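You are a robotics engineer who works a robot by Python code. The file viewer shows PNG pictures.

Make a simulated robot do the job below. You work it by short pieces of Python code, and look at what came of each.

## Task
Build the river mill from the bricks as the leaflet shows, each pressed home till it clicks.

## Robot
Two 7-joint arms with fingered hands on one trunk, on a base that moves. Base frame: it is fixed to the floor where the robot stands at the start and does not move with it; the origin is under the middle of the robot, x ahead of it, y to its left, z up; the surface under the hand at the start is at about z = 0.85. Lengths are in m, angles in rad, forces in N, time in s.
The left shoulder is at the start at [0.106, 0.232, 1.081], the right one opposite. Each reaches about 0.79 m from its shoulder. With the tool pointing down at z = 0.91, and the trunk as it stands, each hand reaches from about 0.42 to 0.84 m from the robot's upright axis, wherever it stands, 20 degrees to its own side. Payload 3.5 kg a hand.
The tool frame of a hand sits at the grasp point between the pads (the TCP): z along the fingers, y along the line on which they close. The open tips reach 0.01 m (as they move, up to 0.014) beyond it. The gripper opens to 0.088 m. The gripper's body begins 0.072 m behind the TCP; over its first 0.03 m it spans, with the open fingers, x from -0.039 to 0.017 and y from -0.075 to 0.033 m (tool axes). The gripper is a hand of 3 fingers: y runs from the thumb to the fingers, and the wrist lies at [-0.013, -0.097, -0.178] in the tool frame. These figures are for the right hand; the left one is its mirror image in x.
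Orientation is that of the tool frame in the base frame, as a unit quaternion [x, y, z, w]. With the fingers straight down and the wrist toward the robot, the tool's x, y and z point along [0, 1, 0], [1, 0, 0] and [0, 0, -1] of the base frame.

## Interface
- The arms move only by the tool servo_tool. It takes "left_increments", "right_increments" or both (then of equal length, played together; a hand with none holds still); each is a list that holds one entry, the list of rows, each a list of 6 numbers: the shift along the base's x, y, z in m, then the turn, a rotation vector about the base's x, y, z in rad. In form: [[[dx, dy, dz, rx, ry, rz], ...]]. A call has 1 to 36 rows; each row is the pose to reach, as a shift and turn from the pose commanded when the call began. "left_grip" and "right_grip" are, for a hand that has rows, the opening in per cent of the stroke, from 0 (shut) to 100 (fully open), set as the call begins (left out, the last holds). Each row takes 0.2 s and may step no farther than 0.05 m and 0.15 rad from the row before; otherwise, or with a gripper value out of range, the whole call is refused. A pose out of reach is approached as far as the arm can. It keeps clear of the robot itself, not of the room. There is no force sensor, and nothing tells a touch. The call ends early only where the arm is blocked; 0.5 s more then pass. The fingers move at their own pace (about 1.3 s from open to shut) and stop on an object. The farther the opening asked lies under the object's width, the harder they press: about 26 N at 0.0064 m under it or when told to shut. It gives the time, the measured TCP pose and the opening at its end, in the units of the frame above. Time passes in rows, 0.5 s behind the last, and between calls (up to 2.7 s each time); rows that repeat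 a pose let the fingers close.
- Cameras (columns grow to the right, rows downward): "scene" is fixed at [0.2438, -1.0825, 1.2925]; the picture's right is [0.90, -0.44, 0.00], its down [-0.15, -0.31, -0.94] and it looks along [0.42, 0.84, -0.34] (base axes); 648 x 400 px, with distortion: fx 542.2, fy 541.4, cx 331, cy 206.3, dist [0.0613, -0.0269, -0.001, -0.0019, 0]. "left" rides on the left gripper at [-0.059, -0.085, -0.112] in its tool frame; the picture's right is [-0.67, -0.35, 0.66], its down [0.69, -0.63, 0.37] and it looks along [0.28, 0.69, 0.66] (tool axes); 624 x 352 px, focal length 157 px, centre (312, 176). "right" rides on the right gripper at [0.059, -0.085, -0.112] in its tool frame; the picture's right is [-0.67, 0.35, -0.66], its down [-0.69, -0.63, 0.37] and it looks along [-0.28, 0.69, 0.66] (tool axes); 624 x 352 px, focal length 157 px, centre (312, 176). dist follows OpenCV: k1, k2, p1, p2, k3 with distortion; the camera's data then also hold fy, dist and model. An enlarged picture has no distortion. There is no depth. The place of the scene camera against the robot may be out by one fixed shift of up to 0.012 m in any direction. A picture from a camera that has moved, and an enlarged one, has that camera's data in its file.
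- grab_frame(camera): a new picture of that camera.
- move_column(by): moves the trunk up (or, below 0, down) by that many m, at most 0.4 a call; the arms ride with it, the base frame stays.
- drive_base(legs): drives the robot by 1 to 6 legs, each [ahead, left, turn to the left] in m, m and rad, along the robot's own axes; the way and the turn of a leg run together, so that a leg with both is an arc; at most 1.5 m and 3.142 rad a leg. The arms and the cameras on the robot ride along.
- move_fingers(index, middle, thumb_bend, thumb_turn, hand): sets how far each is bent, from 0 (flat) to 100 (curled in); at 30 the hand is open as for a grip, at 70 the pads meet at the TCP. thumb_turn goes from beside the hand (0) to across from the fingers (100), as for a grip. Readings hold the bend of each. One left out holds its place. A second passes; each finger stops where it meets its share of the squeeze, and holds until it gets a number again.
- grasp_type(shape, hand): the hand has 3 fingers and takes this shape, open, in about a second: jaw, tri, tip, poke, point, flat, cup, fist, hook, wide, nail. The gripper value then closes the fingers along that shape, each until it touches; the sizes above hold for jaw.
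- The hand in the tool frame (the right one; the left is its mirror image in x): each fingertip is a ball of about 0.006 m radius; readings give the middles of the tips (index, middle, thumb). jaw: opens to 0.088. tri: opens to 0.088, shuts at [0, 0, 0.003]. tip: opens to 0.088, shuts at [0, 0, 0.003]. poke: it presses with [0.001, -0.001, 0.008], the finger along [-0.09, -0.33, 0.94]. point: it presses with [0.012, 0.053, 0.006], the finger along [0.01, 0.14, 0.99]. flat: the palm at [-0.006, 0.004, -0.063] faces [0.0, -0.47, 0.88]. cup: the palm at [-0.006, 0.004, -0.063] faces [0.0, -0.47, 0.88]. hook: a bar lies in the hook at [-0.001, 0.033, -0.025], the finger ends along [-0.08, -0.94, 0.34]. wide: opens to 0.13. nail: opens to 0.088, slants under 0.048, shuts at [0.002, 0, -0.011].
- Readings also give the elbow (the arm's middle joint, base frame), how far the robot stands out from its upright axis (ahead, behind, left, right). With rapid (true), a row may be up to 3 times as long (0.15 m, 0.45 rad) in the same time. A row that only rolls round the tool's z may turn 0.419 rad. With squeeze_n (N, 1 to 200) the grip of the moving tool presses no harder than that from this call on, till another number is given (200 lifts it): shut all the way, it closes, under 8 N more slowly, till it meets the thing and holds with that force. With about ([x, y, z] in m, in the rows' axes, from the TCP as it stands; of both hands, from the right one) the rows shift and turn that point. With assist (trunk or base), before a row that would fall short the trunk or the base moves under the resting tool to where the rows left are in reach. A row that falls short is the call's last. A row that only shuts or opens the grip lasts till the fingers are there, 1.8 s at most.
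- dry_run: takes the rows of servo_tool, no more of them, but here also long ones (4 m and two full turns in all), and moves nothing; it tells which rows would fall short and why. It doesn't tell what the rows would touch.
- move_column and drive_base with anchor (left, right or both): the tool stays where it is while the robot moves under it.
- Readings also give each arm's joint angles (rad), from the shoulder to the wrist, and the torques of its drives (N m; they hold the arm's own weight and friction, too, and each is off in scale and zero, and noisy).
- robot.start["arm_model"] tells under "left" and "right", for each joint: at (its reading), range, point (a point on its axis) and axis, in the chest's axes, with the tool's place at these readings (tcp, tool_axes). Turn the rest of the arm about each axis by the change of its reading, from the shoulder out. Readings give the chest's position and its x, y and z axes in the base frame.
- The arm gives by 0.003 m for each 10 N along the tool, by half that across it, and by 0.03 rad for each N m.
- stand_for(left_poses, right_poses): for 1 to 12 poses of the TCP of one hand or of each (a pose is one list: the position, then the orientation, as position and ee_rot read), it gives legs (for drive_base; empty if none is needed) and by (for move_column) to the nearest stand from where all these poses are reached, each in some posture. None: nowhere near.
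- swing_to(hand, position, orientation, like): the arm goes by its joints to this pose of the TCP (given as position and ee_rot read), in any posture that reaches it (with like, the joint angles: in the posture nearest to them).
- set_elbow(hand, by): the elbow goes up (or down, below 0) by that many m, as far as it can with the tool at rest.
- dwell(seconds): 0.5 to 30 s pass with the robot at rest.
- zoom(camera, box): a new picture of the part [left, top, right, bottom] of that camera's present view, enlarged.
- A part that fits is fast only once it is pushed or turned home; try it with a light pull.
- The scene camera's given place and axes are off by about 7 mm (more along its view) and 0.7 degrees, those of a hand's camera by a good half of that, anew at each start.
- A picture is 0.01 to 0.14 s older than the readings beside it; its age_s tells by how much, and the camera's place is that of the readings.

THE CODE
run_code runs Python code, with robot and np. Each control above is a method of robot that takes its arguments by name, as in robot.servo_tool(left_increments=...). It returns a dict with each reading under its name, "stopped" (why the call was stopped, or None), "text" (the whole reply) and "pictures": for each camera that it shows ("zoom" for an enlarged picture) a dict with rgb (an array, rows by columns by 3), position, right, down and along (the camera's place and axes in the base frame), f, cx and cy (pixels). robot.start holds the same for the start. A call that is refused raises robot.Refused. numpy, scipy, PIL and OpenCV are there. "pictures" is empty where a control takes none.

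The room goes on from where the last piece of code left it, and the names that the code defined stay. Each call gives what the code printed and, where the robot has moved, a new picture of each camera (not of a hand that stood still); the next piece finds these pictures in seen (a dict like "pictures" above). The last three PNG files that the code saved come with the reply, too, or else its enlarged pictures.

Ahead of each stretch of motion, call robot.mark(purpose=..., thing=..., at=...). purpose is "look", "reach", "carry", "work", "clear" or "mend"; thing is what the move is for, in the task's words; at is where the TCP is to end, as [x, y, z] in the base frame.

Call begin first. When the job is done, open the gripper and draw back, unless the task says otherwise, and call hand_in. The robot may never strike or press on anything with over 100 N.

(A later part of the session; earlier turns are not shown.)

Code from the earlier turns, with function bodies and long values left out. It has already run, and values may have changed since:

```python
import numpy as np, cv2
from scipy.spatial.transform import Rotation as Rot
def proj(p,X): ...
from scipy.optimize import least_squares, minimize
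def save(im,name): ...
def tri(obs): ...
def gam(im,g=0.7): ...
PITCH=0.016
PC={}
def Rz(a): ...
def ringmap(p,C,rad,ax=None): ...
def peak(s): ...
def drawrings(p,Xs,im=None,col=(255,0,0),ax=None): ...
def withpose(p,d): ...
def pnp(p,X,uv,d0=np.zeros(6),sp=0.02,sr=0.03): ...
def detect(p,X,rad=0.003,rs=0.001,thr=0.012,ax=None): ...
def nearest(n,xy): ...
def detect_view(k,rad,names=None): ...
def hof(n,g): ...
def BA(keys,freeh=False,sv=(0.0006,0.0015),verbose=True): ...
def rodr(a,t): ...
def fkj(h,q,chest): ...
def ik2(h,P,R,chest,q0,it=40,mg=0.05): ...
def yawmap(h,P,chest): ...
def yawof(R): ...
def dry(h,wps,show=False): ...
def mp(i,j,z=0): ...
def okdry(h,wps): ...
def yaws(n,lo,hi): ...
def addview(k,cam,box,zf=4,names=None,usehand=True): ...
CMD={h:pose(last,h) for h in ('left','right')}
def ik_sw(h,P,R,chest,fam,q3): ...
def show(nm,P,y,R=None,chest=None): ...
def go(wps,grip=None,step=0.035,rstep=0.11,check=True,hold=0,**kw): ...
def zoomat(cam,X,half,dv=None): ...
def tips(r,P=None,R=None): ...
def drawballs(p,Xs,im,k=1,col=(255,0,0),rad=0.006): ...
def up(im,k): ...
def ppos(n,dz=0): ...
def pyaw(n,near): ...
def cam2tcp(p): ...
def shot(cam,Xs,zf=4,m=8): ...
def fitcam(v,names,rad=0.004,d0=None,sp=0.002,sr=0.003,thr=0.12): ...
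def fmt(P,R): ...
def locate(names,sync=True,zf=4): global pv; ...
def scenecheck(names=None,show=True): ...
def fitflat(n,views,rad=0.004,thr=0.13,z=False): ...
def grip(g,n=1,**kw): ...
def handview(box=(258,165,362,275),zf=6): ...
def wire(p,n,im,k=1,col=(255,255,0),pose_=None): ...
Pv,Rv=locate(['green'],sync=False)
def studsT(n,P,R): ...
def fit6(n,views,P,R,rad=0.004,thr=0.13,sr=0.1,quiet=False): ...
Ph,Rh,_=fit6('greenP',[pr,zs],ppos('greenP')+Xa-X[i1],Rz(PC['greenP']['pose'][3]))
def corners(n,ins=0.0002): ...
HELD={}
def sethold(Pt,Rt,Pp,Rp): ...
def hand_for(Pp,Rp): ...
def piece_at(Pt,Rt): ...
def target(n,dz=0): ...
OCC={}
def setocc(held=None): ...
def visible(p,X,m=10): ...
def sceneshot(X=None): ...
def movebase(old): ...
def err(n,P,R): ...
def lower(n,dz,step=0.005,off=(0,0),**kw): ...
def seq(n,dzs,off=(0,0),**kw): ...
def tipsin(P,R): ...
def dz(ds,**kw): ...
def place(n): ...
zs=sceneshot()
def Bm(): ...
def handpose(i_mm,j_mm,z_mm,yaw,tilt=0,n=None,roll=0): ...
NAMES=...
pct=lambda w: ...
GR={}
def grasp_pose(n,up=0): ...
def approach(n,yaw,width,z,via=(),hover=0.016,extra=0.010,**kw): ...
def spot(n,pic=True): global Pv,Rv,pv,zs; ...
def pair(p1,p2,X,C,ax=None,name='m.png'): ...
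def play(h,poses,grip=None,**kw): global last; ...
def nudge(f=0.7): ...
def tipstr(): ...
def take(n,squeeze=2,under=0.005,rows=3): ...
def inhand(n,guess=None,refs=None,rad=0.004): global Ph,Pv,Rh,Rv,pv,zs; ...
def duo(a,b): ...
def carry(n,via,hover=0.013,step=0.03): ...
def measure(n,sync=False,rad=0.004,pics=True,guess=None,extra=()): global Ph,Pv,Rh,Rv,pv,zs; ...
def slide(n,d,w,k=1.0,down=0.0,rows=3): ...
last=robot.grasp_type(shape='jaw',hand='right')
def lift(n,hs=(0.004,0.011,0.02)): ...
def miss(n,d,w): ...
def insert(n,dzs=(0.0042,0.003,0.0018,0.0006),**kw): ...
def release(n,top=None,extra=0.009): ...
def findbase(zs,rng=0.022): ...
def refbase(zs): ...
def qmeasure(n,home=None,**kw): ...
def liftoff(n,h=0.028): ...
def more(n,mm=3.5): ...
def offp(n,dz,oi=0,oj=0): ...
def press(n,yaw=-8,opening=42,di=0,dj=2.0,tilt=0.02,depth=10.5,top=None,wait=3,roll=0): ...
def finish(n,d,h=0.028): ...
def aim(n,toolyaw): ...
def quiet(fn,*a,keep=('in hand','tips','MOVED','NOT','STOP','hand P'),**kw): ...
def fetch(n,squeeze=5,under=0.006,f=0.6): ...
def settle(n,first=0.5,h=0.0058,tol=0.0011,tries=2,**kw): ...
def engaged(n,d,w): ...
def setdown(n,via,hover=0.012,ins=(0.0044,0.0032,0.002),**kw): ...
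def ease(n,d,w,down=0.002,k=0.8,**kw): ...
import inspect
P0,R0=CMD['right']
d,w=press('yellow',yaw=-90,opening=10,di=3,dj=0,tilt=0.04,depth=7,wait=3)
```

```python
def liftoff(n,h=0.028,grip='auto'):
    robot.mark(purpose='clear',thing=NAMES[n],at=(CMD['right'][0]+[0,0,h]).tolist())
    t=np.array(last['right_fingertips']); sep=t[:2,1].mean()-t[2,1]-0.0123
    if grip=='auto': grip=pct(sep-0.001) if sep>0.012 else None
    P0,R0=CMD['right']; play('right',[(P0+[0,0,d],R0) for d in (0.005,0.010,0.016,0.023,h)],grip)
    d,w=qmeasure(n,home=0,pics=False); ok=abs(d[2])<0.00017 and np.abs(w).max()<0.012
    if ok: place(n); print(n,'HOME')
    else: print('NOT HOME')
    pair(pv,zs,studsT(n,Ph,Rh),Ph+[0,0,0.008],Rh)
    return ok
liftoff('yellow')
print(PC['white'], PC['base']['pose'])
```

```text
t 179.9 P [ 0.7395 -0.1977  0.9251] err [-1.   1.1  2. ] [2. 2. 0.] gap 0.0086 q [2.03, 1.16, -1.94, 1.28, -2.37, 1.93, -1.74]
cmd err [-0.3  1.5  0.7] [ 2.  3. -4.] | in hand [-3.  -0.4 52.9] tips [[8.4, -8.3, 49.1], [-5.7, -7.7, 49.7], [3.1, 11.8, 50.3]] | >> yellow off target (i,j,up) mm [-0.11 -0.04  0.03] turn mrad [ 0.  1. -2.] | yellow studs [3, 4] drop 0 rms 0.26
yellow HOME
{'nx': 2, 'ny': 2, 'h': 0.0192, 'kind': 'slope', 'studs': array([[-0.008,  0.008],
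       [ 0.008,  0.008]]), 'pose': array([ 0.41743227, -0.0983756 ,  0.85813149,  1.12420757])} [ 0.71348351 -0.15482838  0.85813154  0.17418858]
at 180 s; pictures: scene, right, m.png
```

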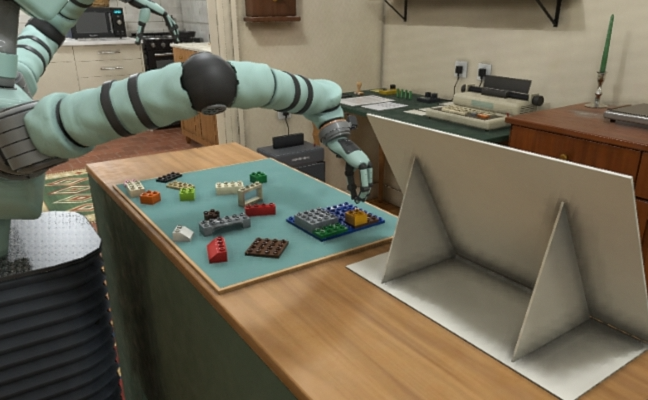

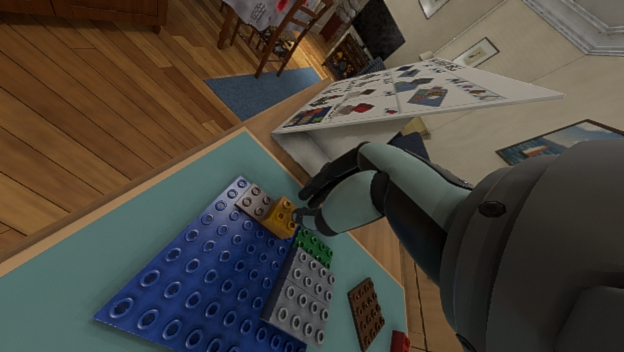

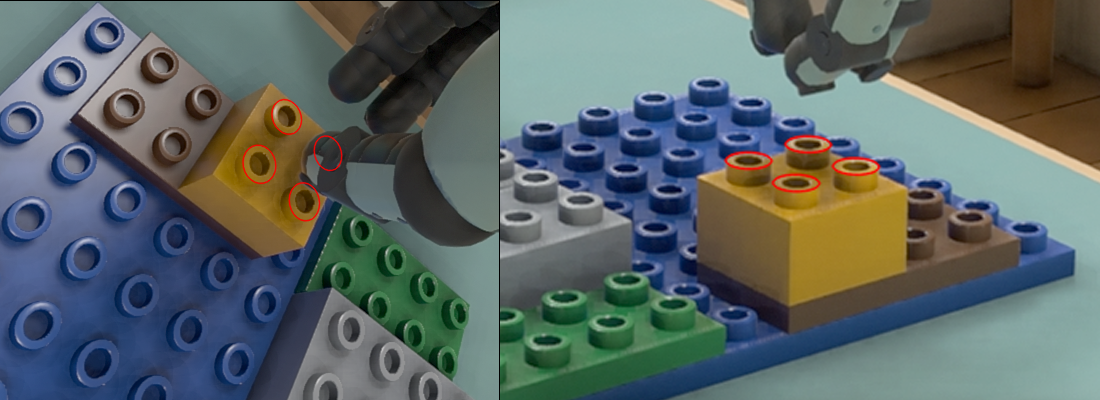

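```python
r=approach('white',-116,0.032,0.013,via=[(np.array([0.66,-0.18,0.945]),-88)],extra=0.011,dx=0.0)
if r: spot('white')
```

```text
t 182.4 P [ 0.4171 -0.0992  0.8858] err [-0.3 -0.8 -1.3] [ 1.  4. -1.] gap 0.0411 q [1.84, 1.38, -1.62, 2.45, -2.13, 2.36, -0.43]
right fit {'round': 4, 'arch': 12, 'redB': 4, 'white': 2} drop 0 rms 0.22 d [-0.1  0.7 -0.3  0.8  0.4 -0.4]
white studs [2, 0] drop 0 rms 0.03 pose [417.5 -98.3 858.1] 64.73
hand P [417.5 -97.3 886.1] yaw -115.85 tilt mrad [1.6 2.2] | cmd err [ 0.   1.1 -1.1] [ 2.  2. -5.]
tips vs piece (tool x,y,-up) [[4.2, 25.5, -24.1], [-10.3, 25.5, -24.1], [-0.3, -29.0, -25.2]]
at 182 s; pictures: scene, right, m.png
```

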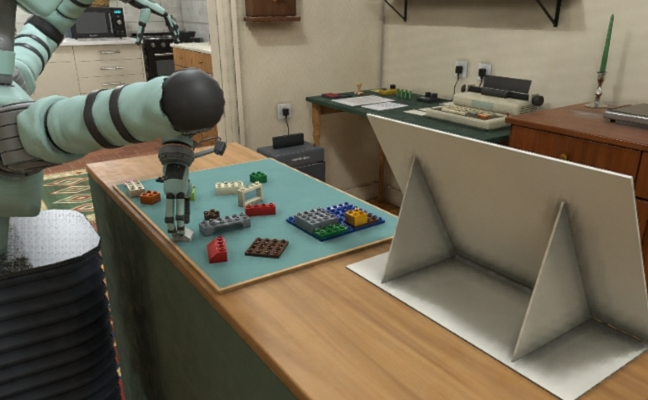

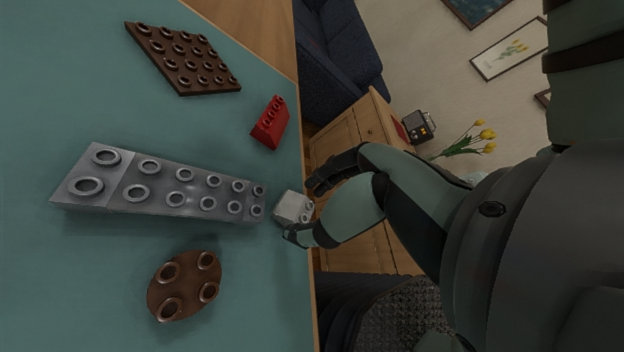

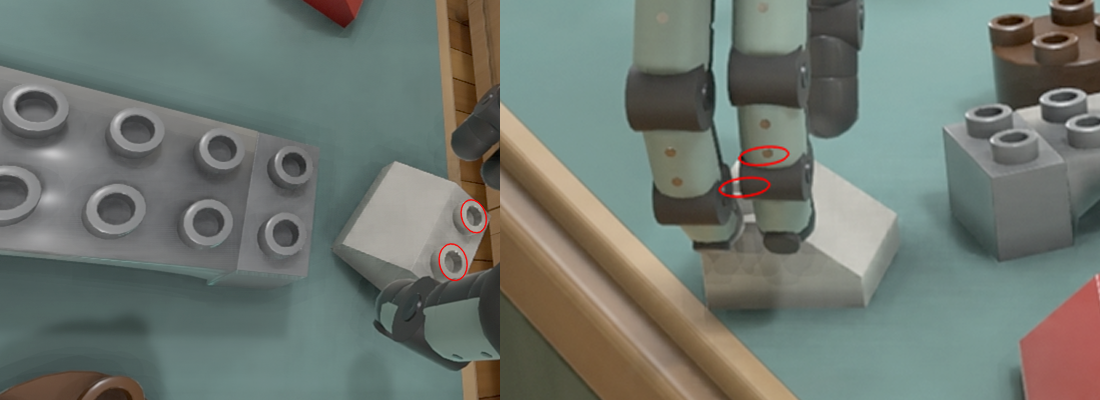

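```python
GR['white']['dx']=0.0005
nudge(0.6); r=take('white',squeeze=5,under=0.006)
if r: quiet(lift,'white',keep=('in hand','NOT','white studs'))
```

```text
t 183.4 P [ 0.4168 -0.1002  0.8706] err [-1.1 -1.6 -0.5] [2. 2. 4.] gap 0.0411 q [1.8, 1.37, -1.63, 2.45, -2.16, 2.32, -0.41]
t 184.6 P [ 0.4166 -0.1004  0.8708] err [-1.3 -1.8 -0.3] [4. 1. 2.] gap 0.029 q [1.8, 1.37, -1.63, 2.45, -2.16, 2.32, -0.41]
tips [[5.7, 18.1, 2.9], [-9.5, 20.0, 2.1], [-0.6, -20.7, 2.4]]
white NOT FOUND 1 | in hand [-0.1 -0.7 13. ] tips in piece [[-18.9, -5.8, 10.0], [-20.8, 9.4, 10.8], [19.9, 0.5, 10.6]] cmd err [-0.2  0.1 -0.8]
at 186 s; pictures: scene, right, m.png
```

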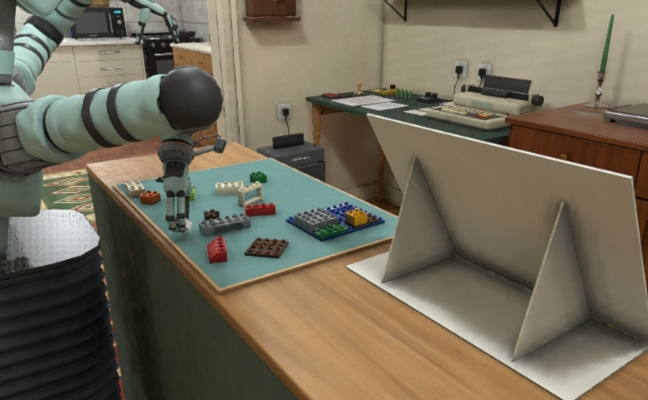

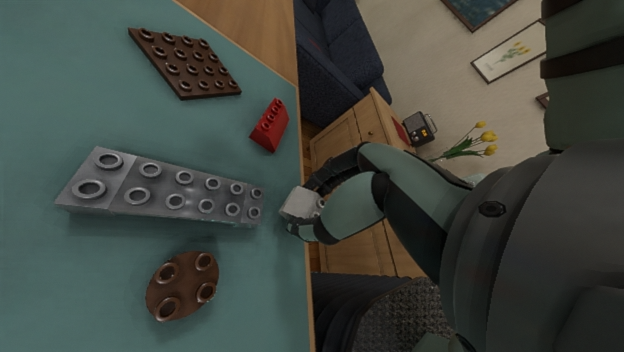

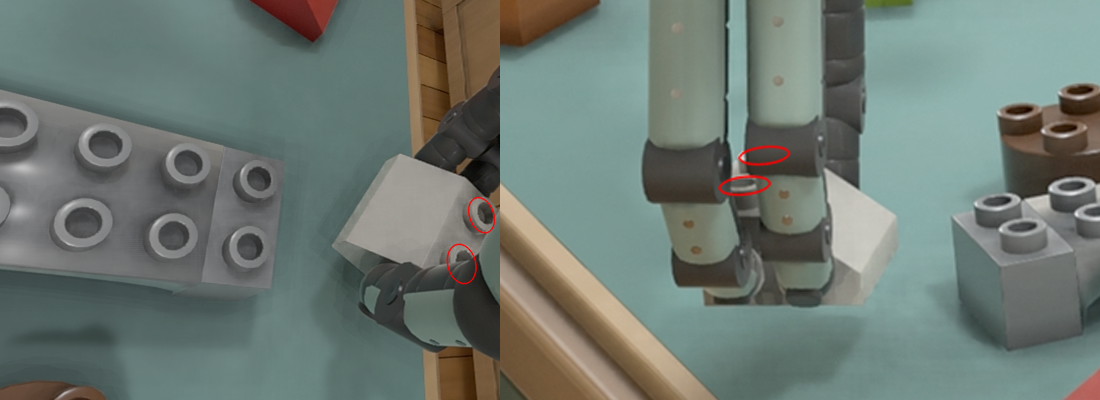

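```python
LIP=0.0035
def solid(n):
    pc=PC[n]; a=pc['nx']*PITCH/2-0.0001; b=pc['ny']*PITCH/2-0.0001; h=pc['h']
    prof=[(-b,0),(b,0),(b,h),(0,h),(-b,LIP)] if pc['kind']=='slope' else [(-b,0),(b,0),(b,h),(-b,h)]
    m=len(prof); V=np.array([(s*a,y,z) for s in (-1,1) for y,z in prof])
    N=[]
    for k in range(m):
        (y0,z0),(y1,z1)=prof[k],prof[(k+1)%m]; v=np.array([0,z1-z0,y0-y1]); N.append(v/np.linalg.norm(v))
    E=[]
    for k in range(m):
        E.append((V[k],V[(k+1)%m],N[k],np.array([-1.,0,0]))); E.append((V[m+k],V[m+(k+1)%m],N[k],np.array([1.,0,0]))); E.append((V[k],V[m+k],N[k],N[k-1]))
    return E
def wire(p,n,P,R,im=None,k=1):
    im=gam(p['rgb']).copy() if im is None else im
    for A,B,n1,n2 in solid(n):
        A=P+R@A;B=P+R@B; c=np.array(p['position'])-(A+B)/2
        if c@(R@n1)>0 or c@(R@n2)>0:
            uv=(proj(p,np.array([A,B]))+0.5)*k-0.5; cv2.line(im,tuple((uv[0]*16).astype(int)),tuple((uv[1]*16).astype(int)),(255,0,0),1,cv2.LINE_AA,4)
    return im
def pairw(n,P,R,views=None,name='w.png',ks=(2,3)):
    views=views or (pv,zs); im=np.zeros((500,1200,3),np.uint8)
    for j,(p,k) in enumerate(zip(views,ks)):
        a=wire(p,n,P,R,up(gam(p['rgb']),k).copy(),k); uv=(proj(p,P+R@[0,0,0.01])[0]*k).astype(int)
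        l=int(np.clip(uv[0]-300,0,max(0,a.shape[1]-600))); t=int(np.clip(uv[1]-250,0,max(0,a.shape[0]-500))); a=a[t:t+500,l:l+600]; im[:a.shape[0],600*j:600*j+a.shape[1]]=a
    save(im,name)
pairw('white',Ph,Rh)
```

```text
at 186 s; pictures: w.png
```

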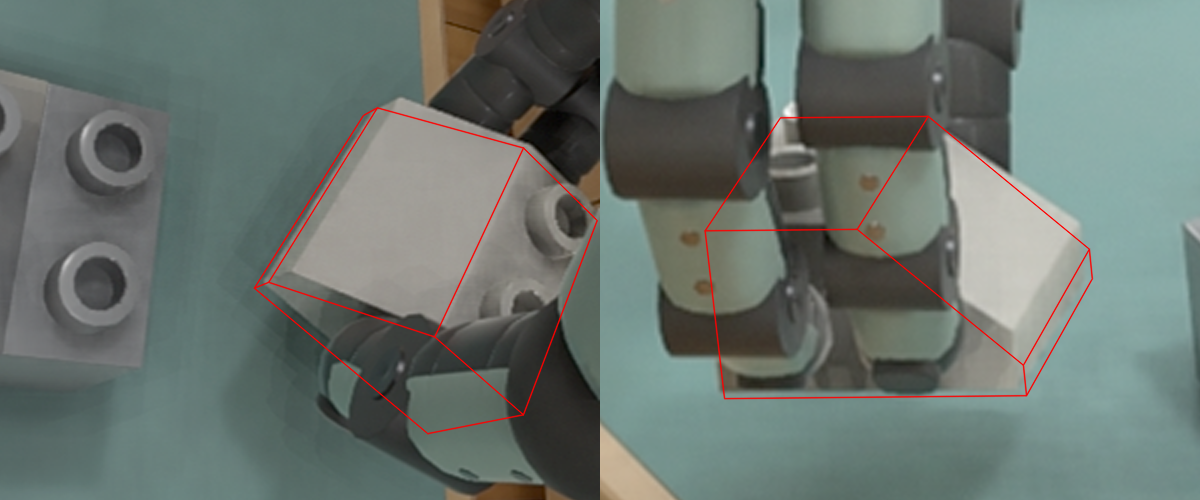

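```python
from scipy.ndimage import map_coordinates, gaussian_filter, gaussian_filter1d
def _vis(p,X,n):
    keep=OCC.pop(n,None); ok=visible(p,X,6)
    if keep is not None: OCC[n]=keep
    return ok
def edgeobs(p,n,P,R,rng,thr=1.2):
    if '_g' not in p: p['_g']=[gaussian_filter(gam(p['rgb'])[...,c].astype(np.float32),1.0) for c in range(3)]
    out=[]
    for e_,(A,B,n1,n2) in enumerate(solid(n)):
        c=np.array(p['position'])-(P+R@((A+B)/2)); dist=np.linalg.norm(c); c/=dist; f1,f2=c@(R@n1),c@(R@n2)
        if max(f1,f2)<0.08: continue
        L=np.linalg.norm(B-A); m=int(L/0.0005); 
        if m<8: continue
        ts=np.linspace(0,1,m+1)[2:-2]; Xl=A+np.outer(ts,B-A); X=Xl@R.T+P; uv=proj(p,X); t=uv[-1]-uv[0]
        if np.linalg.norm(t)<8: continue
        t/=np.linalg.norm(t); nn=np.array([-t[1],t[0]]); s=np.linalg.norm(proj(p,X[0]+0.001*np.array(p['down']))[0]-uv[0])
        W=max(2.0,rng*1000*s); o=np.arange(-W-1,W+1.01,0.25); pts=uv[:,None]+o[None,:,None]*nn
        I=np.stack([map_coordinates(g,[pts[...,1],pts[...,0]],order=1,mode='nearest') for g in p['_g']],-1)
        G=np.linalg.norm(np.gradient(gaussian_filter1d(I,1.5,axis=0),0.25,axis=1),axis=-1)/1.732
        G=gaussian_filter1d(G,1.5,axis=1); ok=_vis(p,X,n)
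        for k in range(1,len(ts),3):
            if not ok[k]: continue
            g=G[k]; pk=[i for i in range(2,len(o)-2) if g[i]>=g[i-1] and g[i]>g[i+1] and g[i]>thr and abs(o[i])<=W]
            if not pk: continue
            i=max(pk,key=lambda i:min(g[i],6)*np.exp(-(o[i]/W)**2)); dd=0.125*(g[i-1]-g[i+1])/(g[i-1]-2*g[i]+g[i+1]-1e-9)
            out.append((p,e_,ts[k],uv[k]+(o[i]+dd)*nn,nn,s))
    return out
def fitE(n,views,P,R,rngs=(0.0015,0.001,0.0006,0.0004),fitlip=False,sr=0.1,quiet=False,thr=0.13):
    global LIP,EOB
    for rg in rngs:
        eo=[o for p in views for o in edgeobs(p,n,P,R,rg)]
        so=[(p,i,uv) for p in views for i,uv,s in detect(p,studsT(n,P,R),max(rg,0.0006),rs=0.0008,ax=R) if s>thr]
        L0=LIP
        def res(x):
            global LIP
            LIP=L0+(x[6] if fitlip else 0); E=solid(n); Q=Rot.from_rotvec(x[3:6]).as_matrix()@R; T_=P+x[:3]; r=[]
            for p in views:
                ee=[o for o in eo if o[0] is p]
                if ee:
                    X=np.array([E[o[1]][0]+o[2]*(E[o[1]][1]-E[o[1]][0]) for o in ee])@Q.T+T_
                    r.append(((proj(p,X)-np.array([o[3] for o in ee]))*np.array([o[4] for o in ee])).sum(1)/np.array([o[5] for o in ee])/0.15)
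            Y=studsT(n,T_,Q); r+=[(proj(p,Y[i])[0]-uv)/0.35 for p,i,uv in so]
            return np.concatenate(r+[x/[0.005,0.005,0.005,sr,sr,0.1,0.003]])
        s_=least_squares(res,np.zeros(7),loss='cauchy',f_scale=max(1.0,rg/0.0005),x_scale=0.001); x=s_.x; r=res(x)
        P=P+x[:3]; R=Rot.from_rotvec(x[3:6]).as_matrix()@R
    re=np.abs(r[:len(eo)]); EOB=[o for o,e_ in zip(eo,re) if e_<1.5]
    if not quiet: print(n,'studs',len(so),'edge pts',[sum(1 for o in EOB if o[0] is p) for p in views],'of',len(eo),'lip',round(LIP*1000,2),' P ',(P*1000).round(1))
    return P,R,len(so)+len(EOB)//15
LIP=0.0068
Pe,Re,k=fitE('white',[pv,zs],Ph,Rh,fitlip=True)
print((Pe-Ph)*1000,Rot.from_matrix(Re@Rh.T).as_rotvec()*1000)
def pairw(n,P,R,views=None,name='w.png',ks=(2,3)):
    views=views or (pv,zs); im=np.zeros((500,1200,3),np.uint8)
    for j,(p,k) in enumerate(zip(views,ks)):
        a=wire(p,n,P,R,up(gam(p['rgb']),k).copy(),k); uv=(proj(p,P+R@[0,0,0.01])[0]*k).astype(int)
        for o in EOB:
            if o[0] is p: cv2.circle(a,tuple((((o[3]+0.5)*k-0.5)*16).astype(int)),24,(255,255,0),-1,cv2.LINE_AA,4)
        l=int(np.clip(uv[0]-300,0,max(0,a.shape[1]-600))); t=int(np.clip(uv[1]-250,0,max(0,a.shape[0]-500))); a=a[t:t+500,l:l+600]; im[:a.shape[0],600*j:600*j+a.shape[1]]=a
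    save(im,name)
pairw('white',Pe,Re)
```

```text
white studs 1 edge pts [105, 92] of 235 lip 6.74  P  [417.1 -98.4 878. ]
[-0.89625273 -0.72478171  0.68969368] [-17.91336707   9.35667667  -5.3922685 ]
at 186 s; pictures: w.png
```

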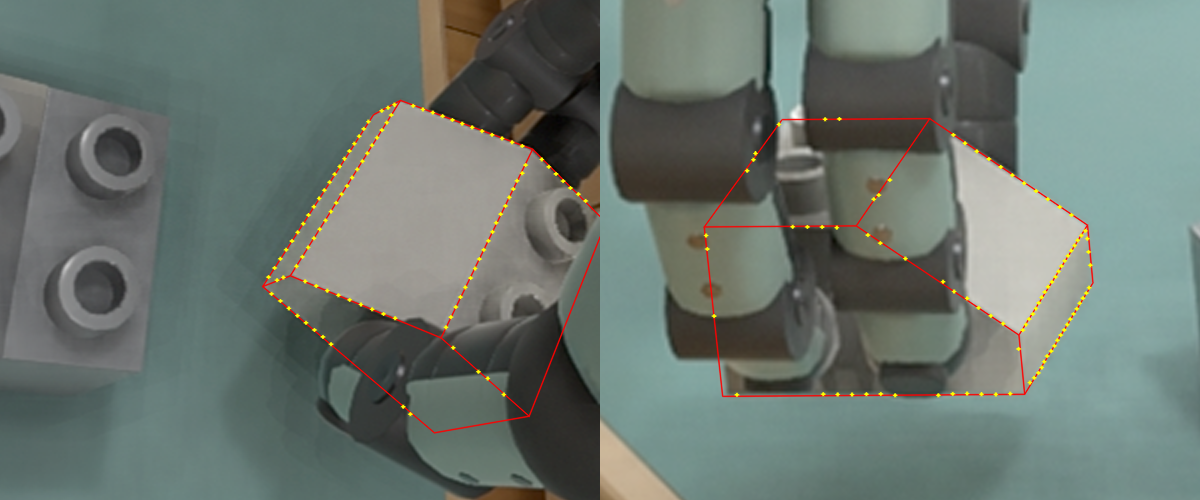

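```python
LIP=0.00674
fit6_studs=fit6
def fit6(n,views,P,R,rad=0.004,thr=0.13,sr=0.1,quiet=False):
    if PC[n]['kind']=='slope':
        if PC[n]['nx']>2:
            P,R,k=fit6_studs(n,views,P,R,rad=rad,thr=thr,sr=0.01,quiet=True)
        return fitE(n,views,P,R,rngs=(0.002,0.0015,0.001,0.0006,0.0004),quiet=quiet)
    return fit6_studs(n,views,P,R,rad=rad,thr=thr,sr=sr,quiet=quiet)
pair_studs=pair
Ph,Rh=Pe,Re; sethold(Pv,Rv,Ph,Rh); print(HELD)
n='white'
print(np.degrees(yawof(hand_for(*target(n))[1])))
robot.mark(purpose='carry',thing=NAMES[n],at=hand_for(*target(n))[0].tolist())
r=go([(np.array([0.44,-0.105,0.925]),-112),(np.array([0.70,-0.18,0.935]),-84),offp(n,0.032,0.006),offp(n,0.010,0.005)],step=0.03,rstep=0.09)
if r and not r.get('bad'):
    d,w=qmeasure(n,pics=False); pairw(n,Ph,Rh)
```

```text
{'p': array([-0.00059114,  0.00030039,  0.01228253]), 'R': array([[ 0.00477141, -0.99998252, -0.0034931 ],
       [-0.99970594, -0.00468698, -0.02379233],
       [ 0.02377554,  0.00360559, -0.99971082]])}
-79.75110864190084
t 189.5 P [ 0.7747 -0.1952  0.8918] err [ 0.1 -2.4 -1.4] [-4.  2.  1.] gap 0.027 q [1.87, 1.02, -1.84, 1.0, -2.31, 1.82, -1.82]
cmd err [ 1.  -1.4 -1.9] [-2.  1. -2.] | in hand [-0.6  0.4 12.7] tips [[4.8, -19.8, 8.6], [-8.8, -19.9, 10.2], [1.8, 21.6, 9.8]] | >> white off target (i,j,up) mm [ 5.71 -1.66  7.7 ] turn mrad [ 19.  12. -33.] | white studs 3 edge pts [95, 65] of 202 lip 6.74
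at 189 s; pictures: scene, right, w.png
```

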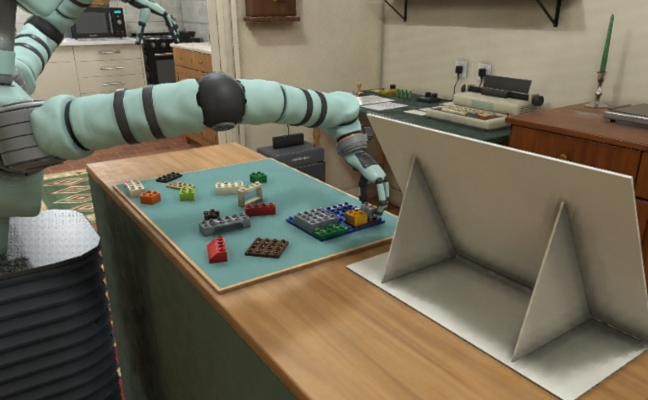

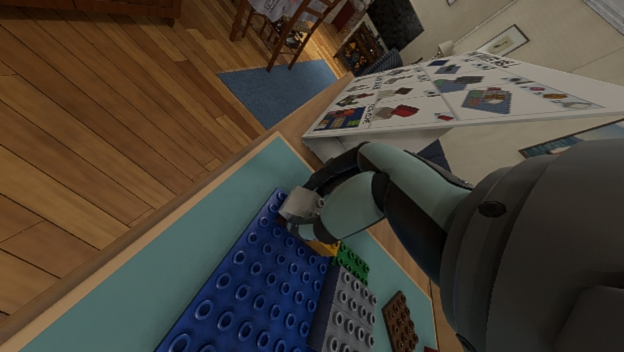

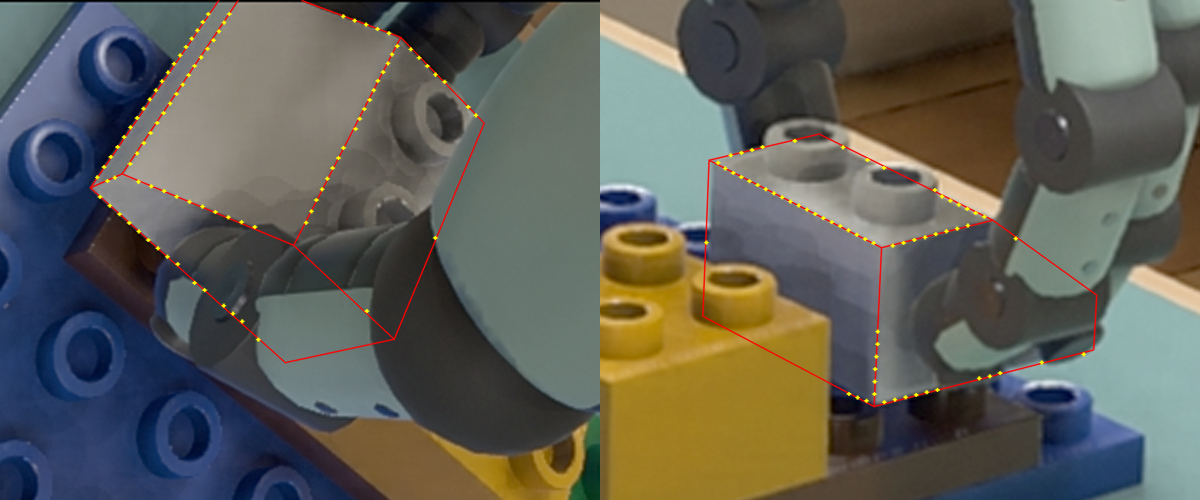

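```python
src=inspect.getsource(measure).replace("v=shot('right',np.vstack([X,studsT(n,Ph,Rh)]),4)","v=shot('right',np.vstack([X,studsT(n,Ph,Rh),cornersT(n,Ph,Rh)]),4)").replace("if pics: pair(pv,zh,studsT(n,Ph,Rh),Ph+[0,0,0.008],Rh)","if pics: (pairw(n,Ph,Rh,(pv,zh),'m.png',(1.5,2)) if PC[n]['kind']=='slope' else pair(pv,zh,studsT(n,Ph,Rh),Ph+[0,0,0.008],Rh))")
def cornersT(n,P,R): return np.array([e[0] for e in solid(n)])@R.T+P
MEASURE_SRC=src; exec(src)
def pairw(n,P,R,views=None,name='w.png',ks=(2,3)):
    views=views or (pv,zs); im=np.zeros((440,1200,3),np.uint8)
    for j,(p,k) in enumerate(zip(views,ks)):
        a=wire(p,n,P,R,cv2.resize(gam(p['rgb']),None,fx=k,fy=k,interpolation=cv2.INTER_CUBIC),k); uv=(proj(p,P+R@[0,0,0.01])[0]*k).astype(int)
        for o in EOB:
            if o[0] is p: cv2.circle(a,tuple((((o[3]+0.5)*k-0.5)*16).astype(int)),20,(255,255,0),-1,cv2.LINE_AA,4)
        l=int(np.clip(uv[0]-300,0,max(0,a.shape[1]-600))); t=int(np.clip(uv[1]-220,0,max(0,a.shape[0]-440))); a=a[t:t+440,l:l+600]; im[:a.shape[0],600*j:600*j+a.shape[1]]=a
    save(im,name)
nudge(0.6); go([offp(n,0.0056,0.0009)],step=0.003,rstep=0.02,check=False); d,w=qmeasure(n)
```

```text
t 190.2 P [ 0.7697 -0.1953  0.8899] err [-0.7 -2.1  0.7] [3. 3. 0.] gap 0.027 q [1.88, 1.06, -1.84, 1.09, -2.33, 1.8, -1.78]
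cmd err [-0.1 -0.5  0.4] [ 4.  1. -2.] | in hand [-0.5  0.3 12.6] tips [[5.3, -19.6, 8.9], [-8.3, -20.1, 10.3], [0.9, 21.7, 9.5]] | >> white off target (i,j,up) mm [ 0.76 -0.38  6.  ] turn mrad [ 6. -4.  0.] | white studs 3 edge pts [105, 59] of 204 lip 6.74
at 190 s; pictures: scene, right, m.png
```

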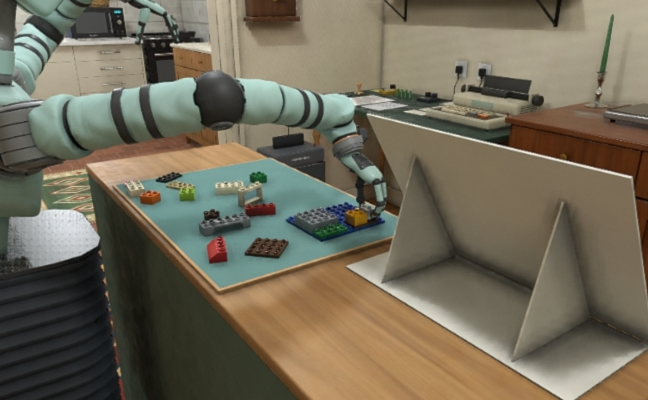

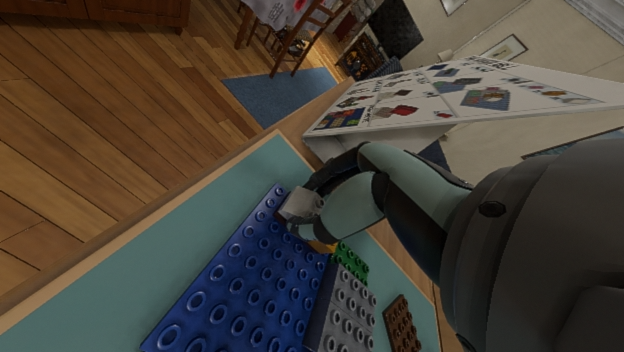

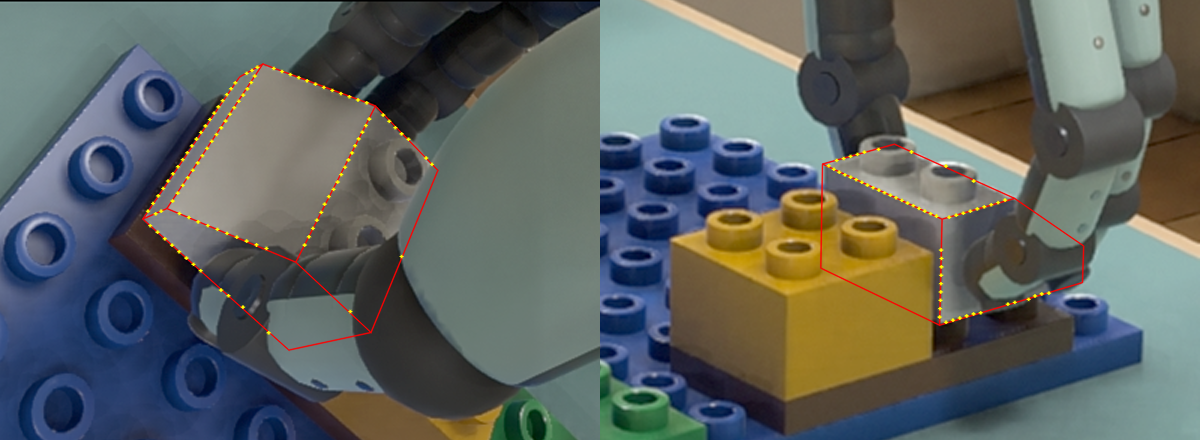

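```python
def sink(n,d,w,to=0.0032,k=0.85,bias=(0,0),**kw):
    """take out the measured offset, then go down to the height 'to' (commanded)"""
    P0,R0=CMD['right']; Q=Rz(-w[2]*k); P1=Ph+Q@(P0-Ph)-Bm()@np.r_[d[:2]*k-np.array(bias),0]; dn=d[2]-to
    play('right',[(P1-[0,0,dn*t],Q@R0) for t in (0.25,0.6,1)]); return qmeasure(n,**kw)
d,w=sink(n,d,w,0.0032)
```

```text
t 191.1 P [ 0.7694 -0.1935  0.8878] err [-0.3 -0.5  1.4] [ 3.  3. -2.] gap 0.0269 q [1.87, 1.06, -1.84, 1.1, -2.33, 1.8, -1.76]
BASE MOVED [-0.3  0.2 -0.  -0.4] | cmd err [-1.2  0.4  1.2] [ 4.  1. -3.] | in hand [-0.6  0.4 12.5] tips [[5.3, -19.5, 8.9], [-8.3, -20.0, 10.3], [-0.2, 21.0, 9.6]] | >> white off target (i,j,up) mm [-0.54  0.77  4.12] turn mrad [ 7. -1.  2.] | white studs 3 edge pts [108, 59] of 194 lip 6.74
at 191 s; pictures: scene, m.png
```

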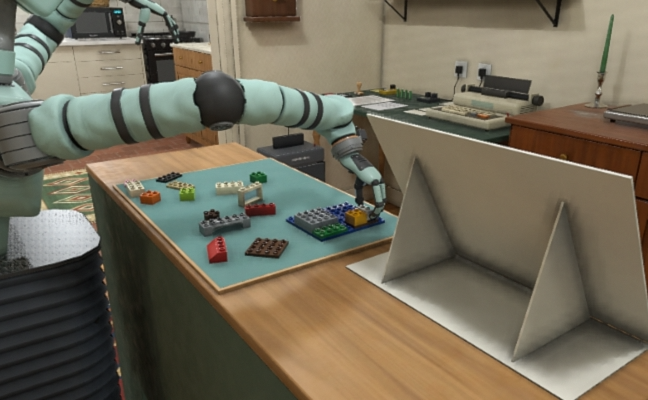

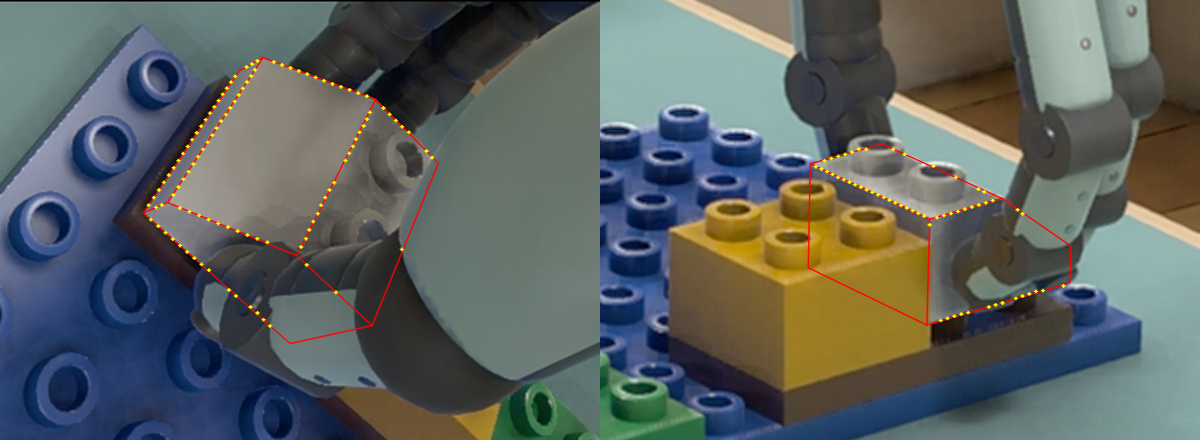

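```python
slide(n,d,w,k=1.1,down=0.0003,rows=2); d,w=qmeasure(n)
```

```text
t 191.6 P [ 0.7691 -0.1946  0.8872] err [-1.3 -0.9  1.1] [3. 3. 0.] gap 0.0269 q [1.87, 1.06, -1.84, 1.09, -2.33, 1.8, -1.77]
cmd err [-1.3  0.3  1. ] [ 3.  2. -0.] | in hand [-0.6  0.3 12.4] tips [[4.8, -19.0, 9.3], [-8.2, -20.1, 10.1], [-0.1, 20.9, 9.4]] | >> white off target (i,j,up) mm [-0.11 -0.06  3.75] turn mrad [  3. -12.   6.] | white studs 3 edge pts [109, 64] of 202 lip 6.74
at 192 s; pictures: scene, m.png
```

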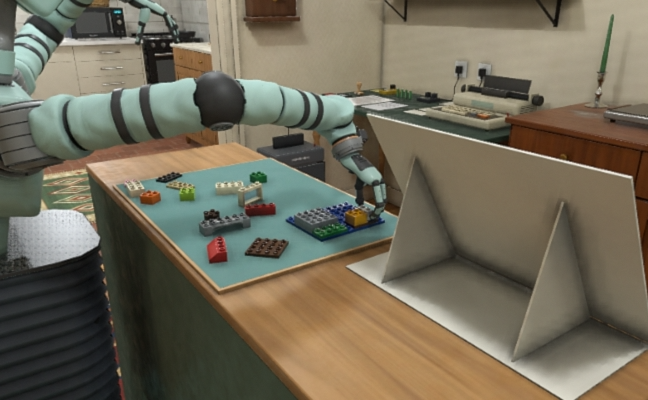

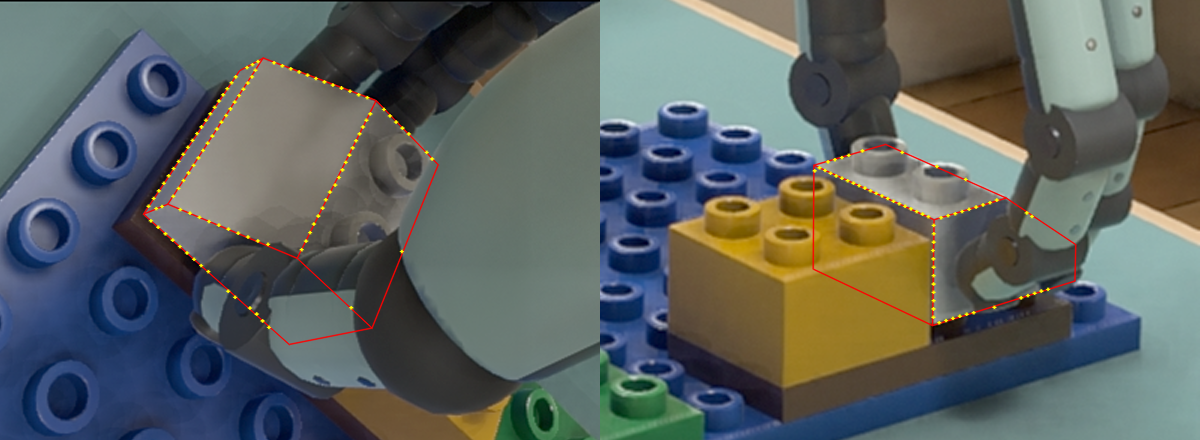

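```python
P0,R0=CMD['right']; play('right',[(P0-[0,0,0.0015],R0)])
release(n); d,w=qmeasure(n,home=0.0033,pics=False)
if engaged(n,d,w):
    nudge(0.7); d,w=press(n,yaw=-102,opening=12,di=-8,dj=0.3,tilt=0.05,depth=7,wait=3,roll=-0.08)
    print((np.array(last['right_fingertips'])*1000).round(1).tolist(), ((tips(last,Pv,Rv)-Ph)@Bm()*1000).round(1).tolist())
else: pairw(n,Ph,Rh)
```

```text
t 192.1 P [ 0.7698 -0.1942  0.886 ] err [-0.6 -0.5  1.4] [3. 3. 0.] gap 0.0269 q [1.87, 1.06, -1.84, 1.09, -2.33, 1.8, -1.77]
t 194.4 P [ 0.7687 -0.1936  0.9147] err [-1.7  0.1  1.6] [3. 1. 0.] gap 0.04 q [1.93, 1.07, -1.86, 1.1, -2.33, 1.84, -1.82]
cmd err [-1.4  1.2  1.2] [ 4.  0. -0.] | in hand [-0.9  1.3 40.1] tips [[6.1, -24.7, 37.1], [-7.3, -25.7, 35.9], [-1.3, 28.3, 37.4]] | >> white off target (i,j,up) mm [-0.09 -0.05  3.38] turn mrad [17. -2.  4.] | white studs 3 edge pts [109, 75] of 238 lip 6.74 
t 196.7 P [ 0.761  -0.1963  0.9031] err [ 0.2 -1.6  8. ] [-3. -9.  4.] gap 0.0109 q [1.9, 0.9, -1.96, 0.82, -2.3, 2.04, -1.87]
torque q1 6.73
cmd err [0.6 0.2 7.6] [-3. -7.  1.] | in hand [ 9.4 -2.6 30.8] tips [[-4.3, -9.3, 28.6], [-18.3, -9.2, 29.8], [-4.3, 6.0, 30.4]] | >> white off target (i,j,up) mm [-0.21 -0.22  0.33] turn mrad [ -3. -19.   1.] | white studs 0 edge pts [70, 57] of 160 lip 6.74 
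[[5.0, 8.9, 3.0], [-8.7, 11.7, 3.0], [1.7, -6.0, 0.7]] [[-4.3, -9.3, 28.6], [-18.3, -9.2, 29.8], [-4.3, 6.0, 30.4]]
at 197 s; pictures: scene, right, m.png
```

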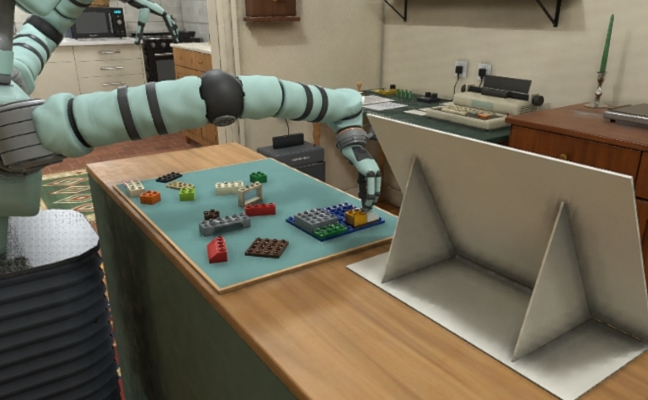

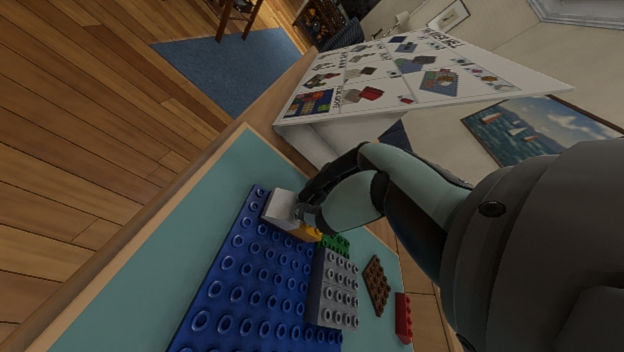

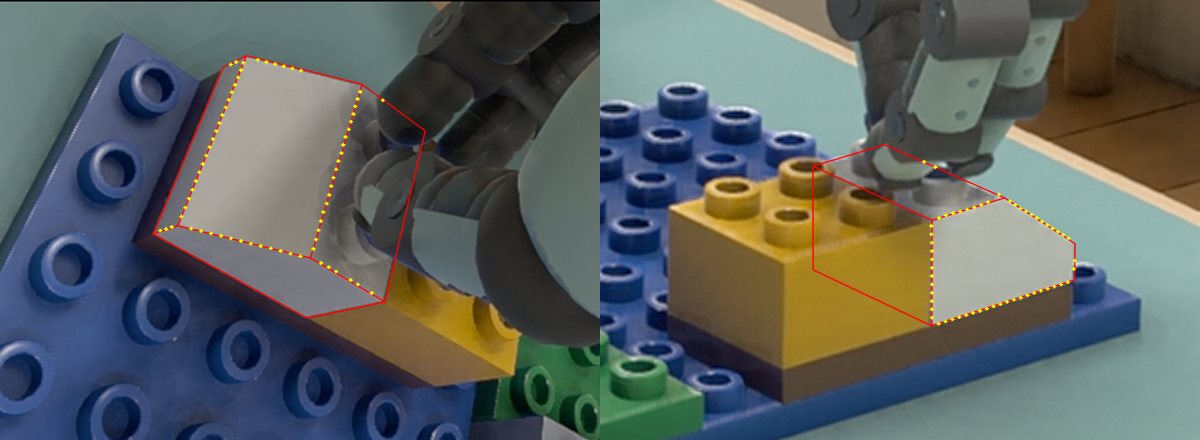

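```python
P0,R0=CMD['right']; R1=Rot.from_rotvec(-0.09*R0[:,1]).as_matrix()@R0; Rm=Rot.from_rotvec(-0.05*R0[:,1]).as_matrix()@R0
s=Bm()[:,0]*0.0012
r=play('right',[(P0+s*0.6-[0,0,0.001],Rm),(P0+s-[0,0,0.0025],R1)]); print(r['right_joint torques'])
d,w=qmeasure(n,home=0.0001); print(((tips(last,Pv,Rv)-Ph)@Bm()*1000).round(1).tolist())
```

```text
t 197.6 P [ 0.7626 -0.1962  0.9041] err [ 0.6 -1.7 11.5] [ 5. -9.  2.] gap 0.0105 q [1.87, 0.79, -2.0, 0.58, -2.26, 2.1, -2.08]
[3.25, -1.19, 2.01, 2.16, 3.09, 1.53, -0.34]
cmd err [ 0.4 -1.3 10.9] [  4. -10.  -1.] | in hand [11.3 -4.1 30.8] tips [[-4.1, -13.7, 28.4], [-17.9, -10.9, 31.3], [-4.5, 6.0, 30.0]] | >> white off target (i,j,up) mm [0.02 0.24 0.22] turn mrad [  3. -13.  -7.] | white studs 0 edge pts [98, 31] of 160 lip 6.74 
[[-4.1, -13.7, 28.4], [-17.9, -10.9, 31.3], [-4.5, 6.0, 30.0]]
at 198 s; pictures: scene, right, m.png
```

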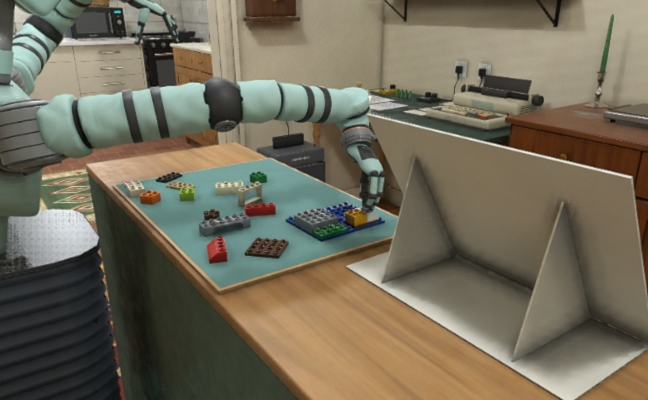

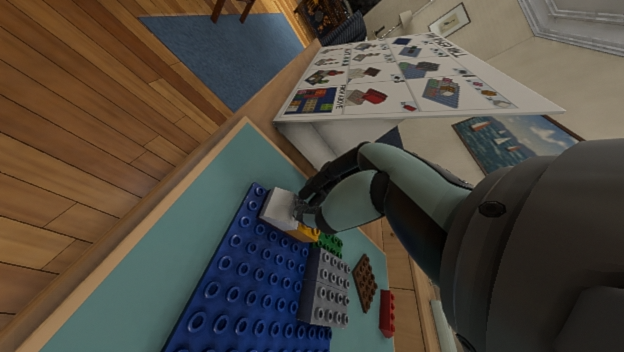

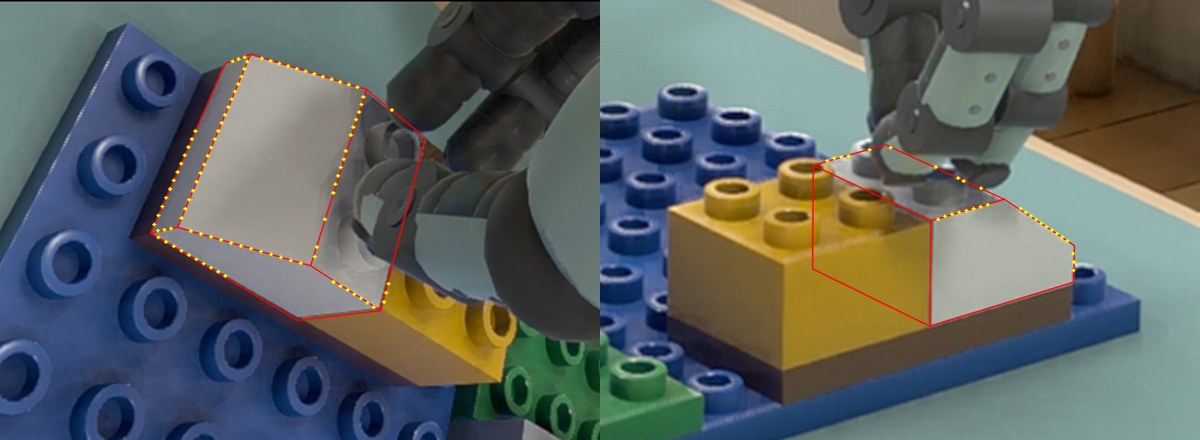

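```python
setocc((n,)+target(n)); 
for vs in ([zs],[pv],[pv,zs]):
    P_,R_,k=fitE(n,vs,*target(n,0.0001),rngs=(0.0008,0.0005,0.0004)); err(n,P_,R_)
def closeup(X,k=5,w=200,h=110,name='c.png',p=None):
    p=p or sceneshot(X); uv=proj(p,X)[0].astype(int); a=p['rgb'][max(0,uv[1]-h//2):uv[1]+h//2,max(0,uv[0]-w//2):uv[0]+w//2]
    save(cv2.resize(gam(a),None,fx=k,fy=k,interpolation=cv2.INTER_CUBIC),name)
closeup(mp(7,0,0.012),w=220,h=130)
```

```text
white studs 0 edge pts [40] of 54 lip 6.74  P  [ 775.2 -182.9  866.5]
>> white off target (i,j,up) mm [ 8.21  9.47 -4.42] turn mrad [ 11.  -7. -12.]
white studs 0 edge pts [77] of 80 lip 6.74  P  [ 768.5 -193.8  870.4]
>> white off target (i,j,up) mm [-0.25 -0.13 -0.58] turn mrad [  1. -25.  -5.]
white studs 0 edge pts [99, 32] of 162 lip 6.74  P  [ 768.8 -193.3  871.2]
>> white off target (i,j,up) mm [0.05 0.28 0.24] turn mrad [  4. -14.  -8.]
at 198 s; pictures: c.png
```

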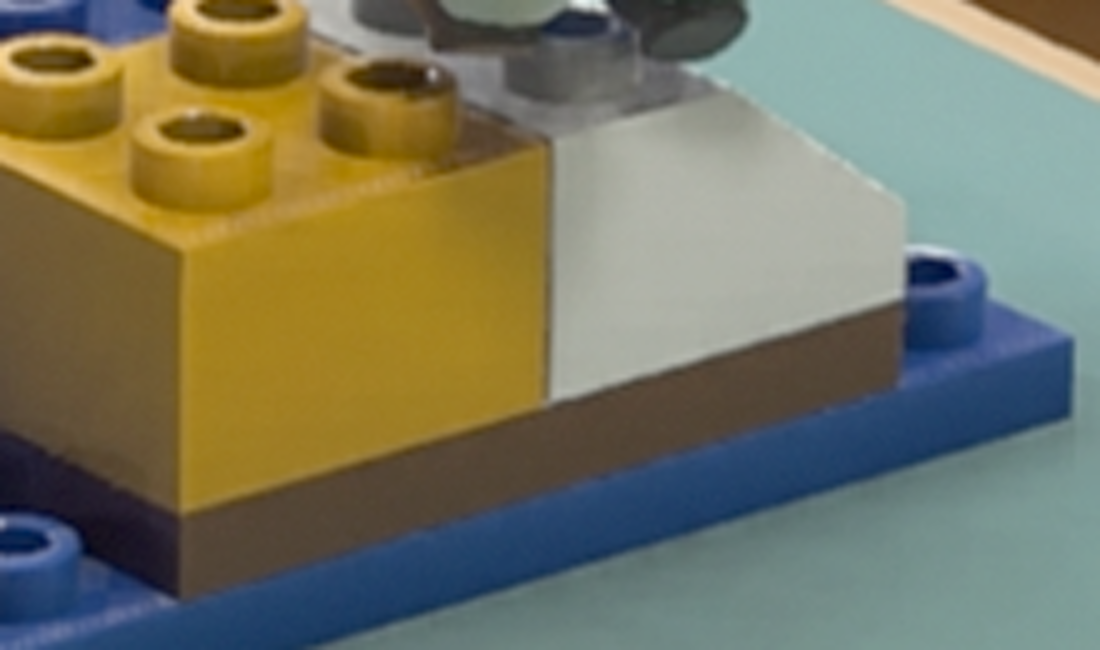

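```python
liftoff(n,grip=None); pairw(n,Ph,Rh); closeup(mp(7,0,0.012),w=220,h=130)
```

```text
t 199.3 P [ 0.762  -0.1955  0.9232] err [-0.  -1.   2.6] [ 1. -1.  2.] gap 0.0099 q [1.92, 0.8, -2.04, 0.59, -2.26, 2.14, -2.12]
cmd err [0.5 0.3 2.1] [ 2. -1.  0.] | in hand [14.9 -3.5 49.6] tips [[-3.9, -12.1, 47.6], [-17.7, -9.3, 50.6], [-4.6, 12.0, 47.9]] | >> white off target (i,j,up) mm [0.09 0.23 0.25] turn mrad [  5. -20.  -6.] | white studs 4 edge pts [85, 32] of 151 lip 6.74 
NOT HOME
at 199 s; pictures: scene, right, m.png, w.png, c.png
```

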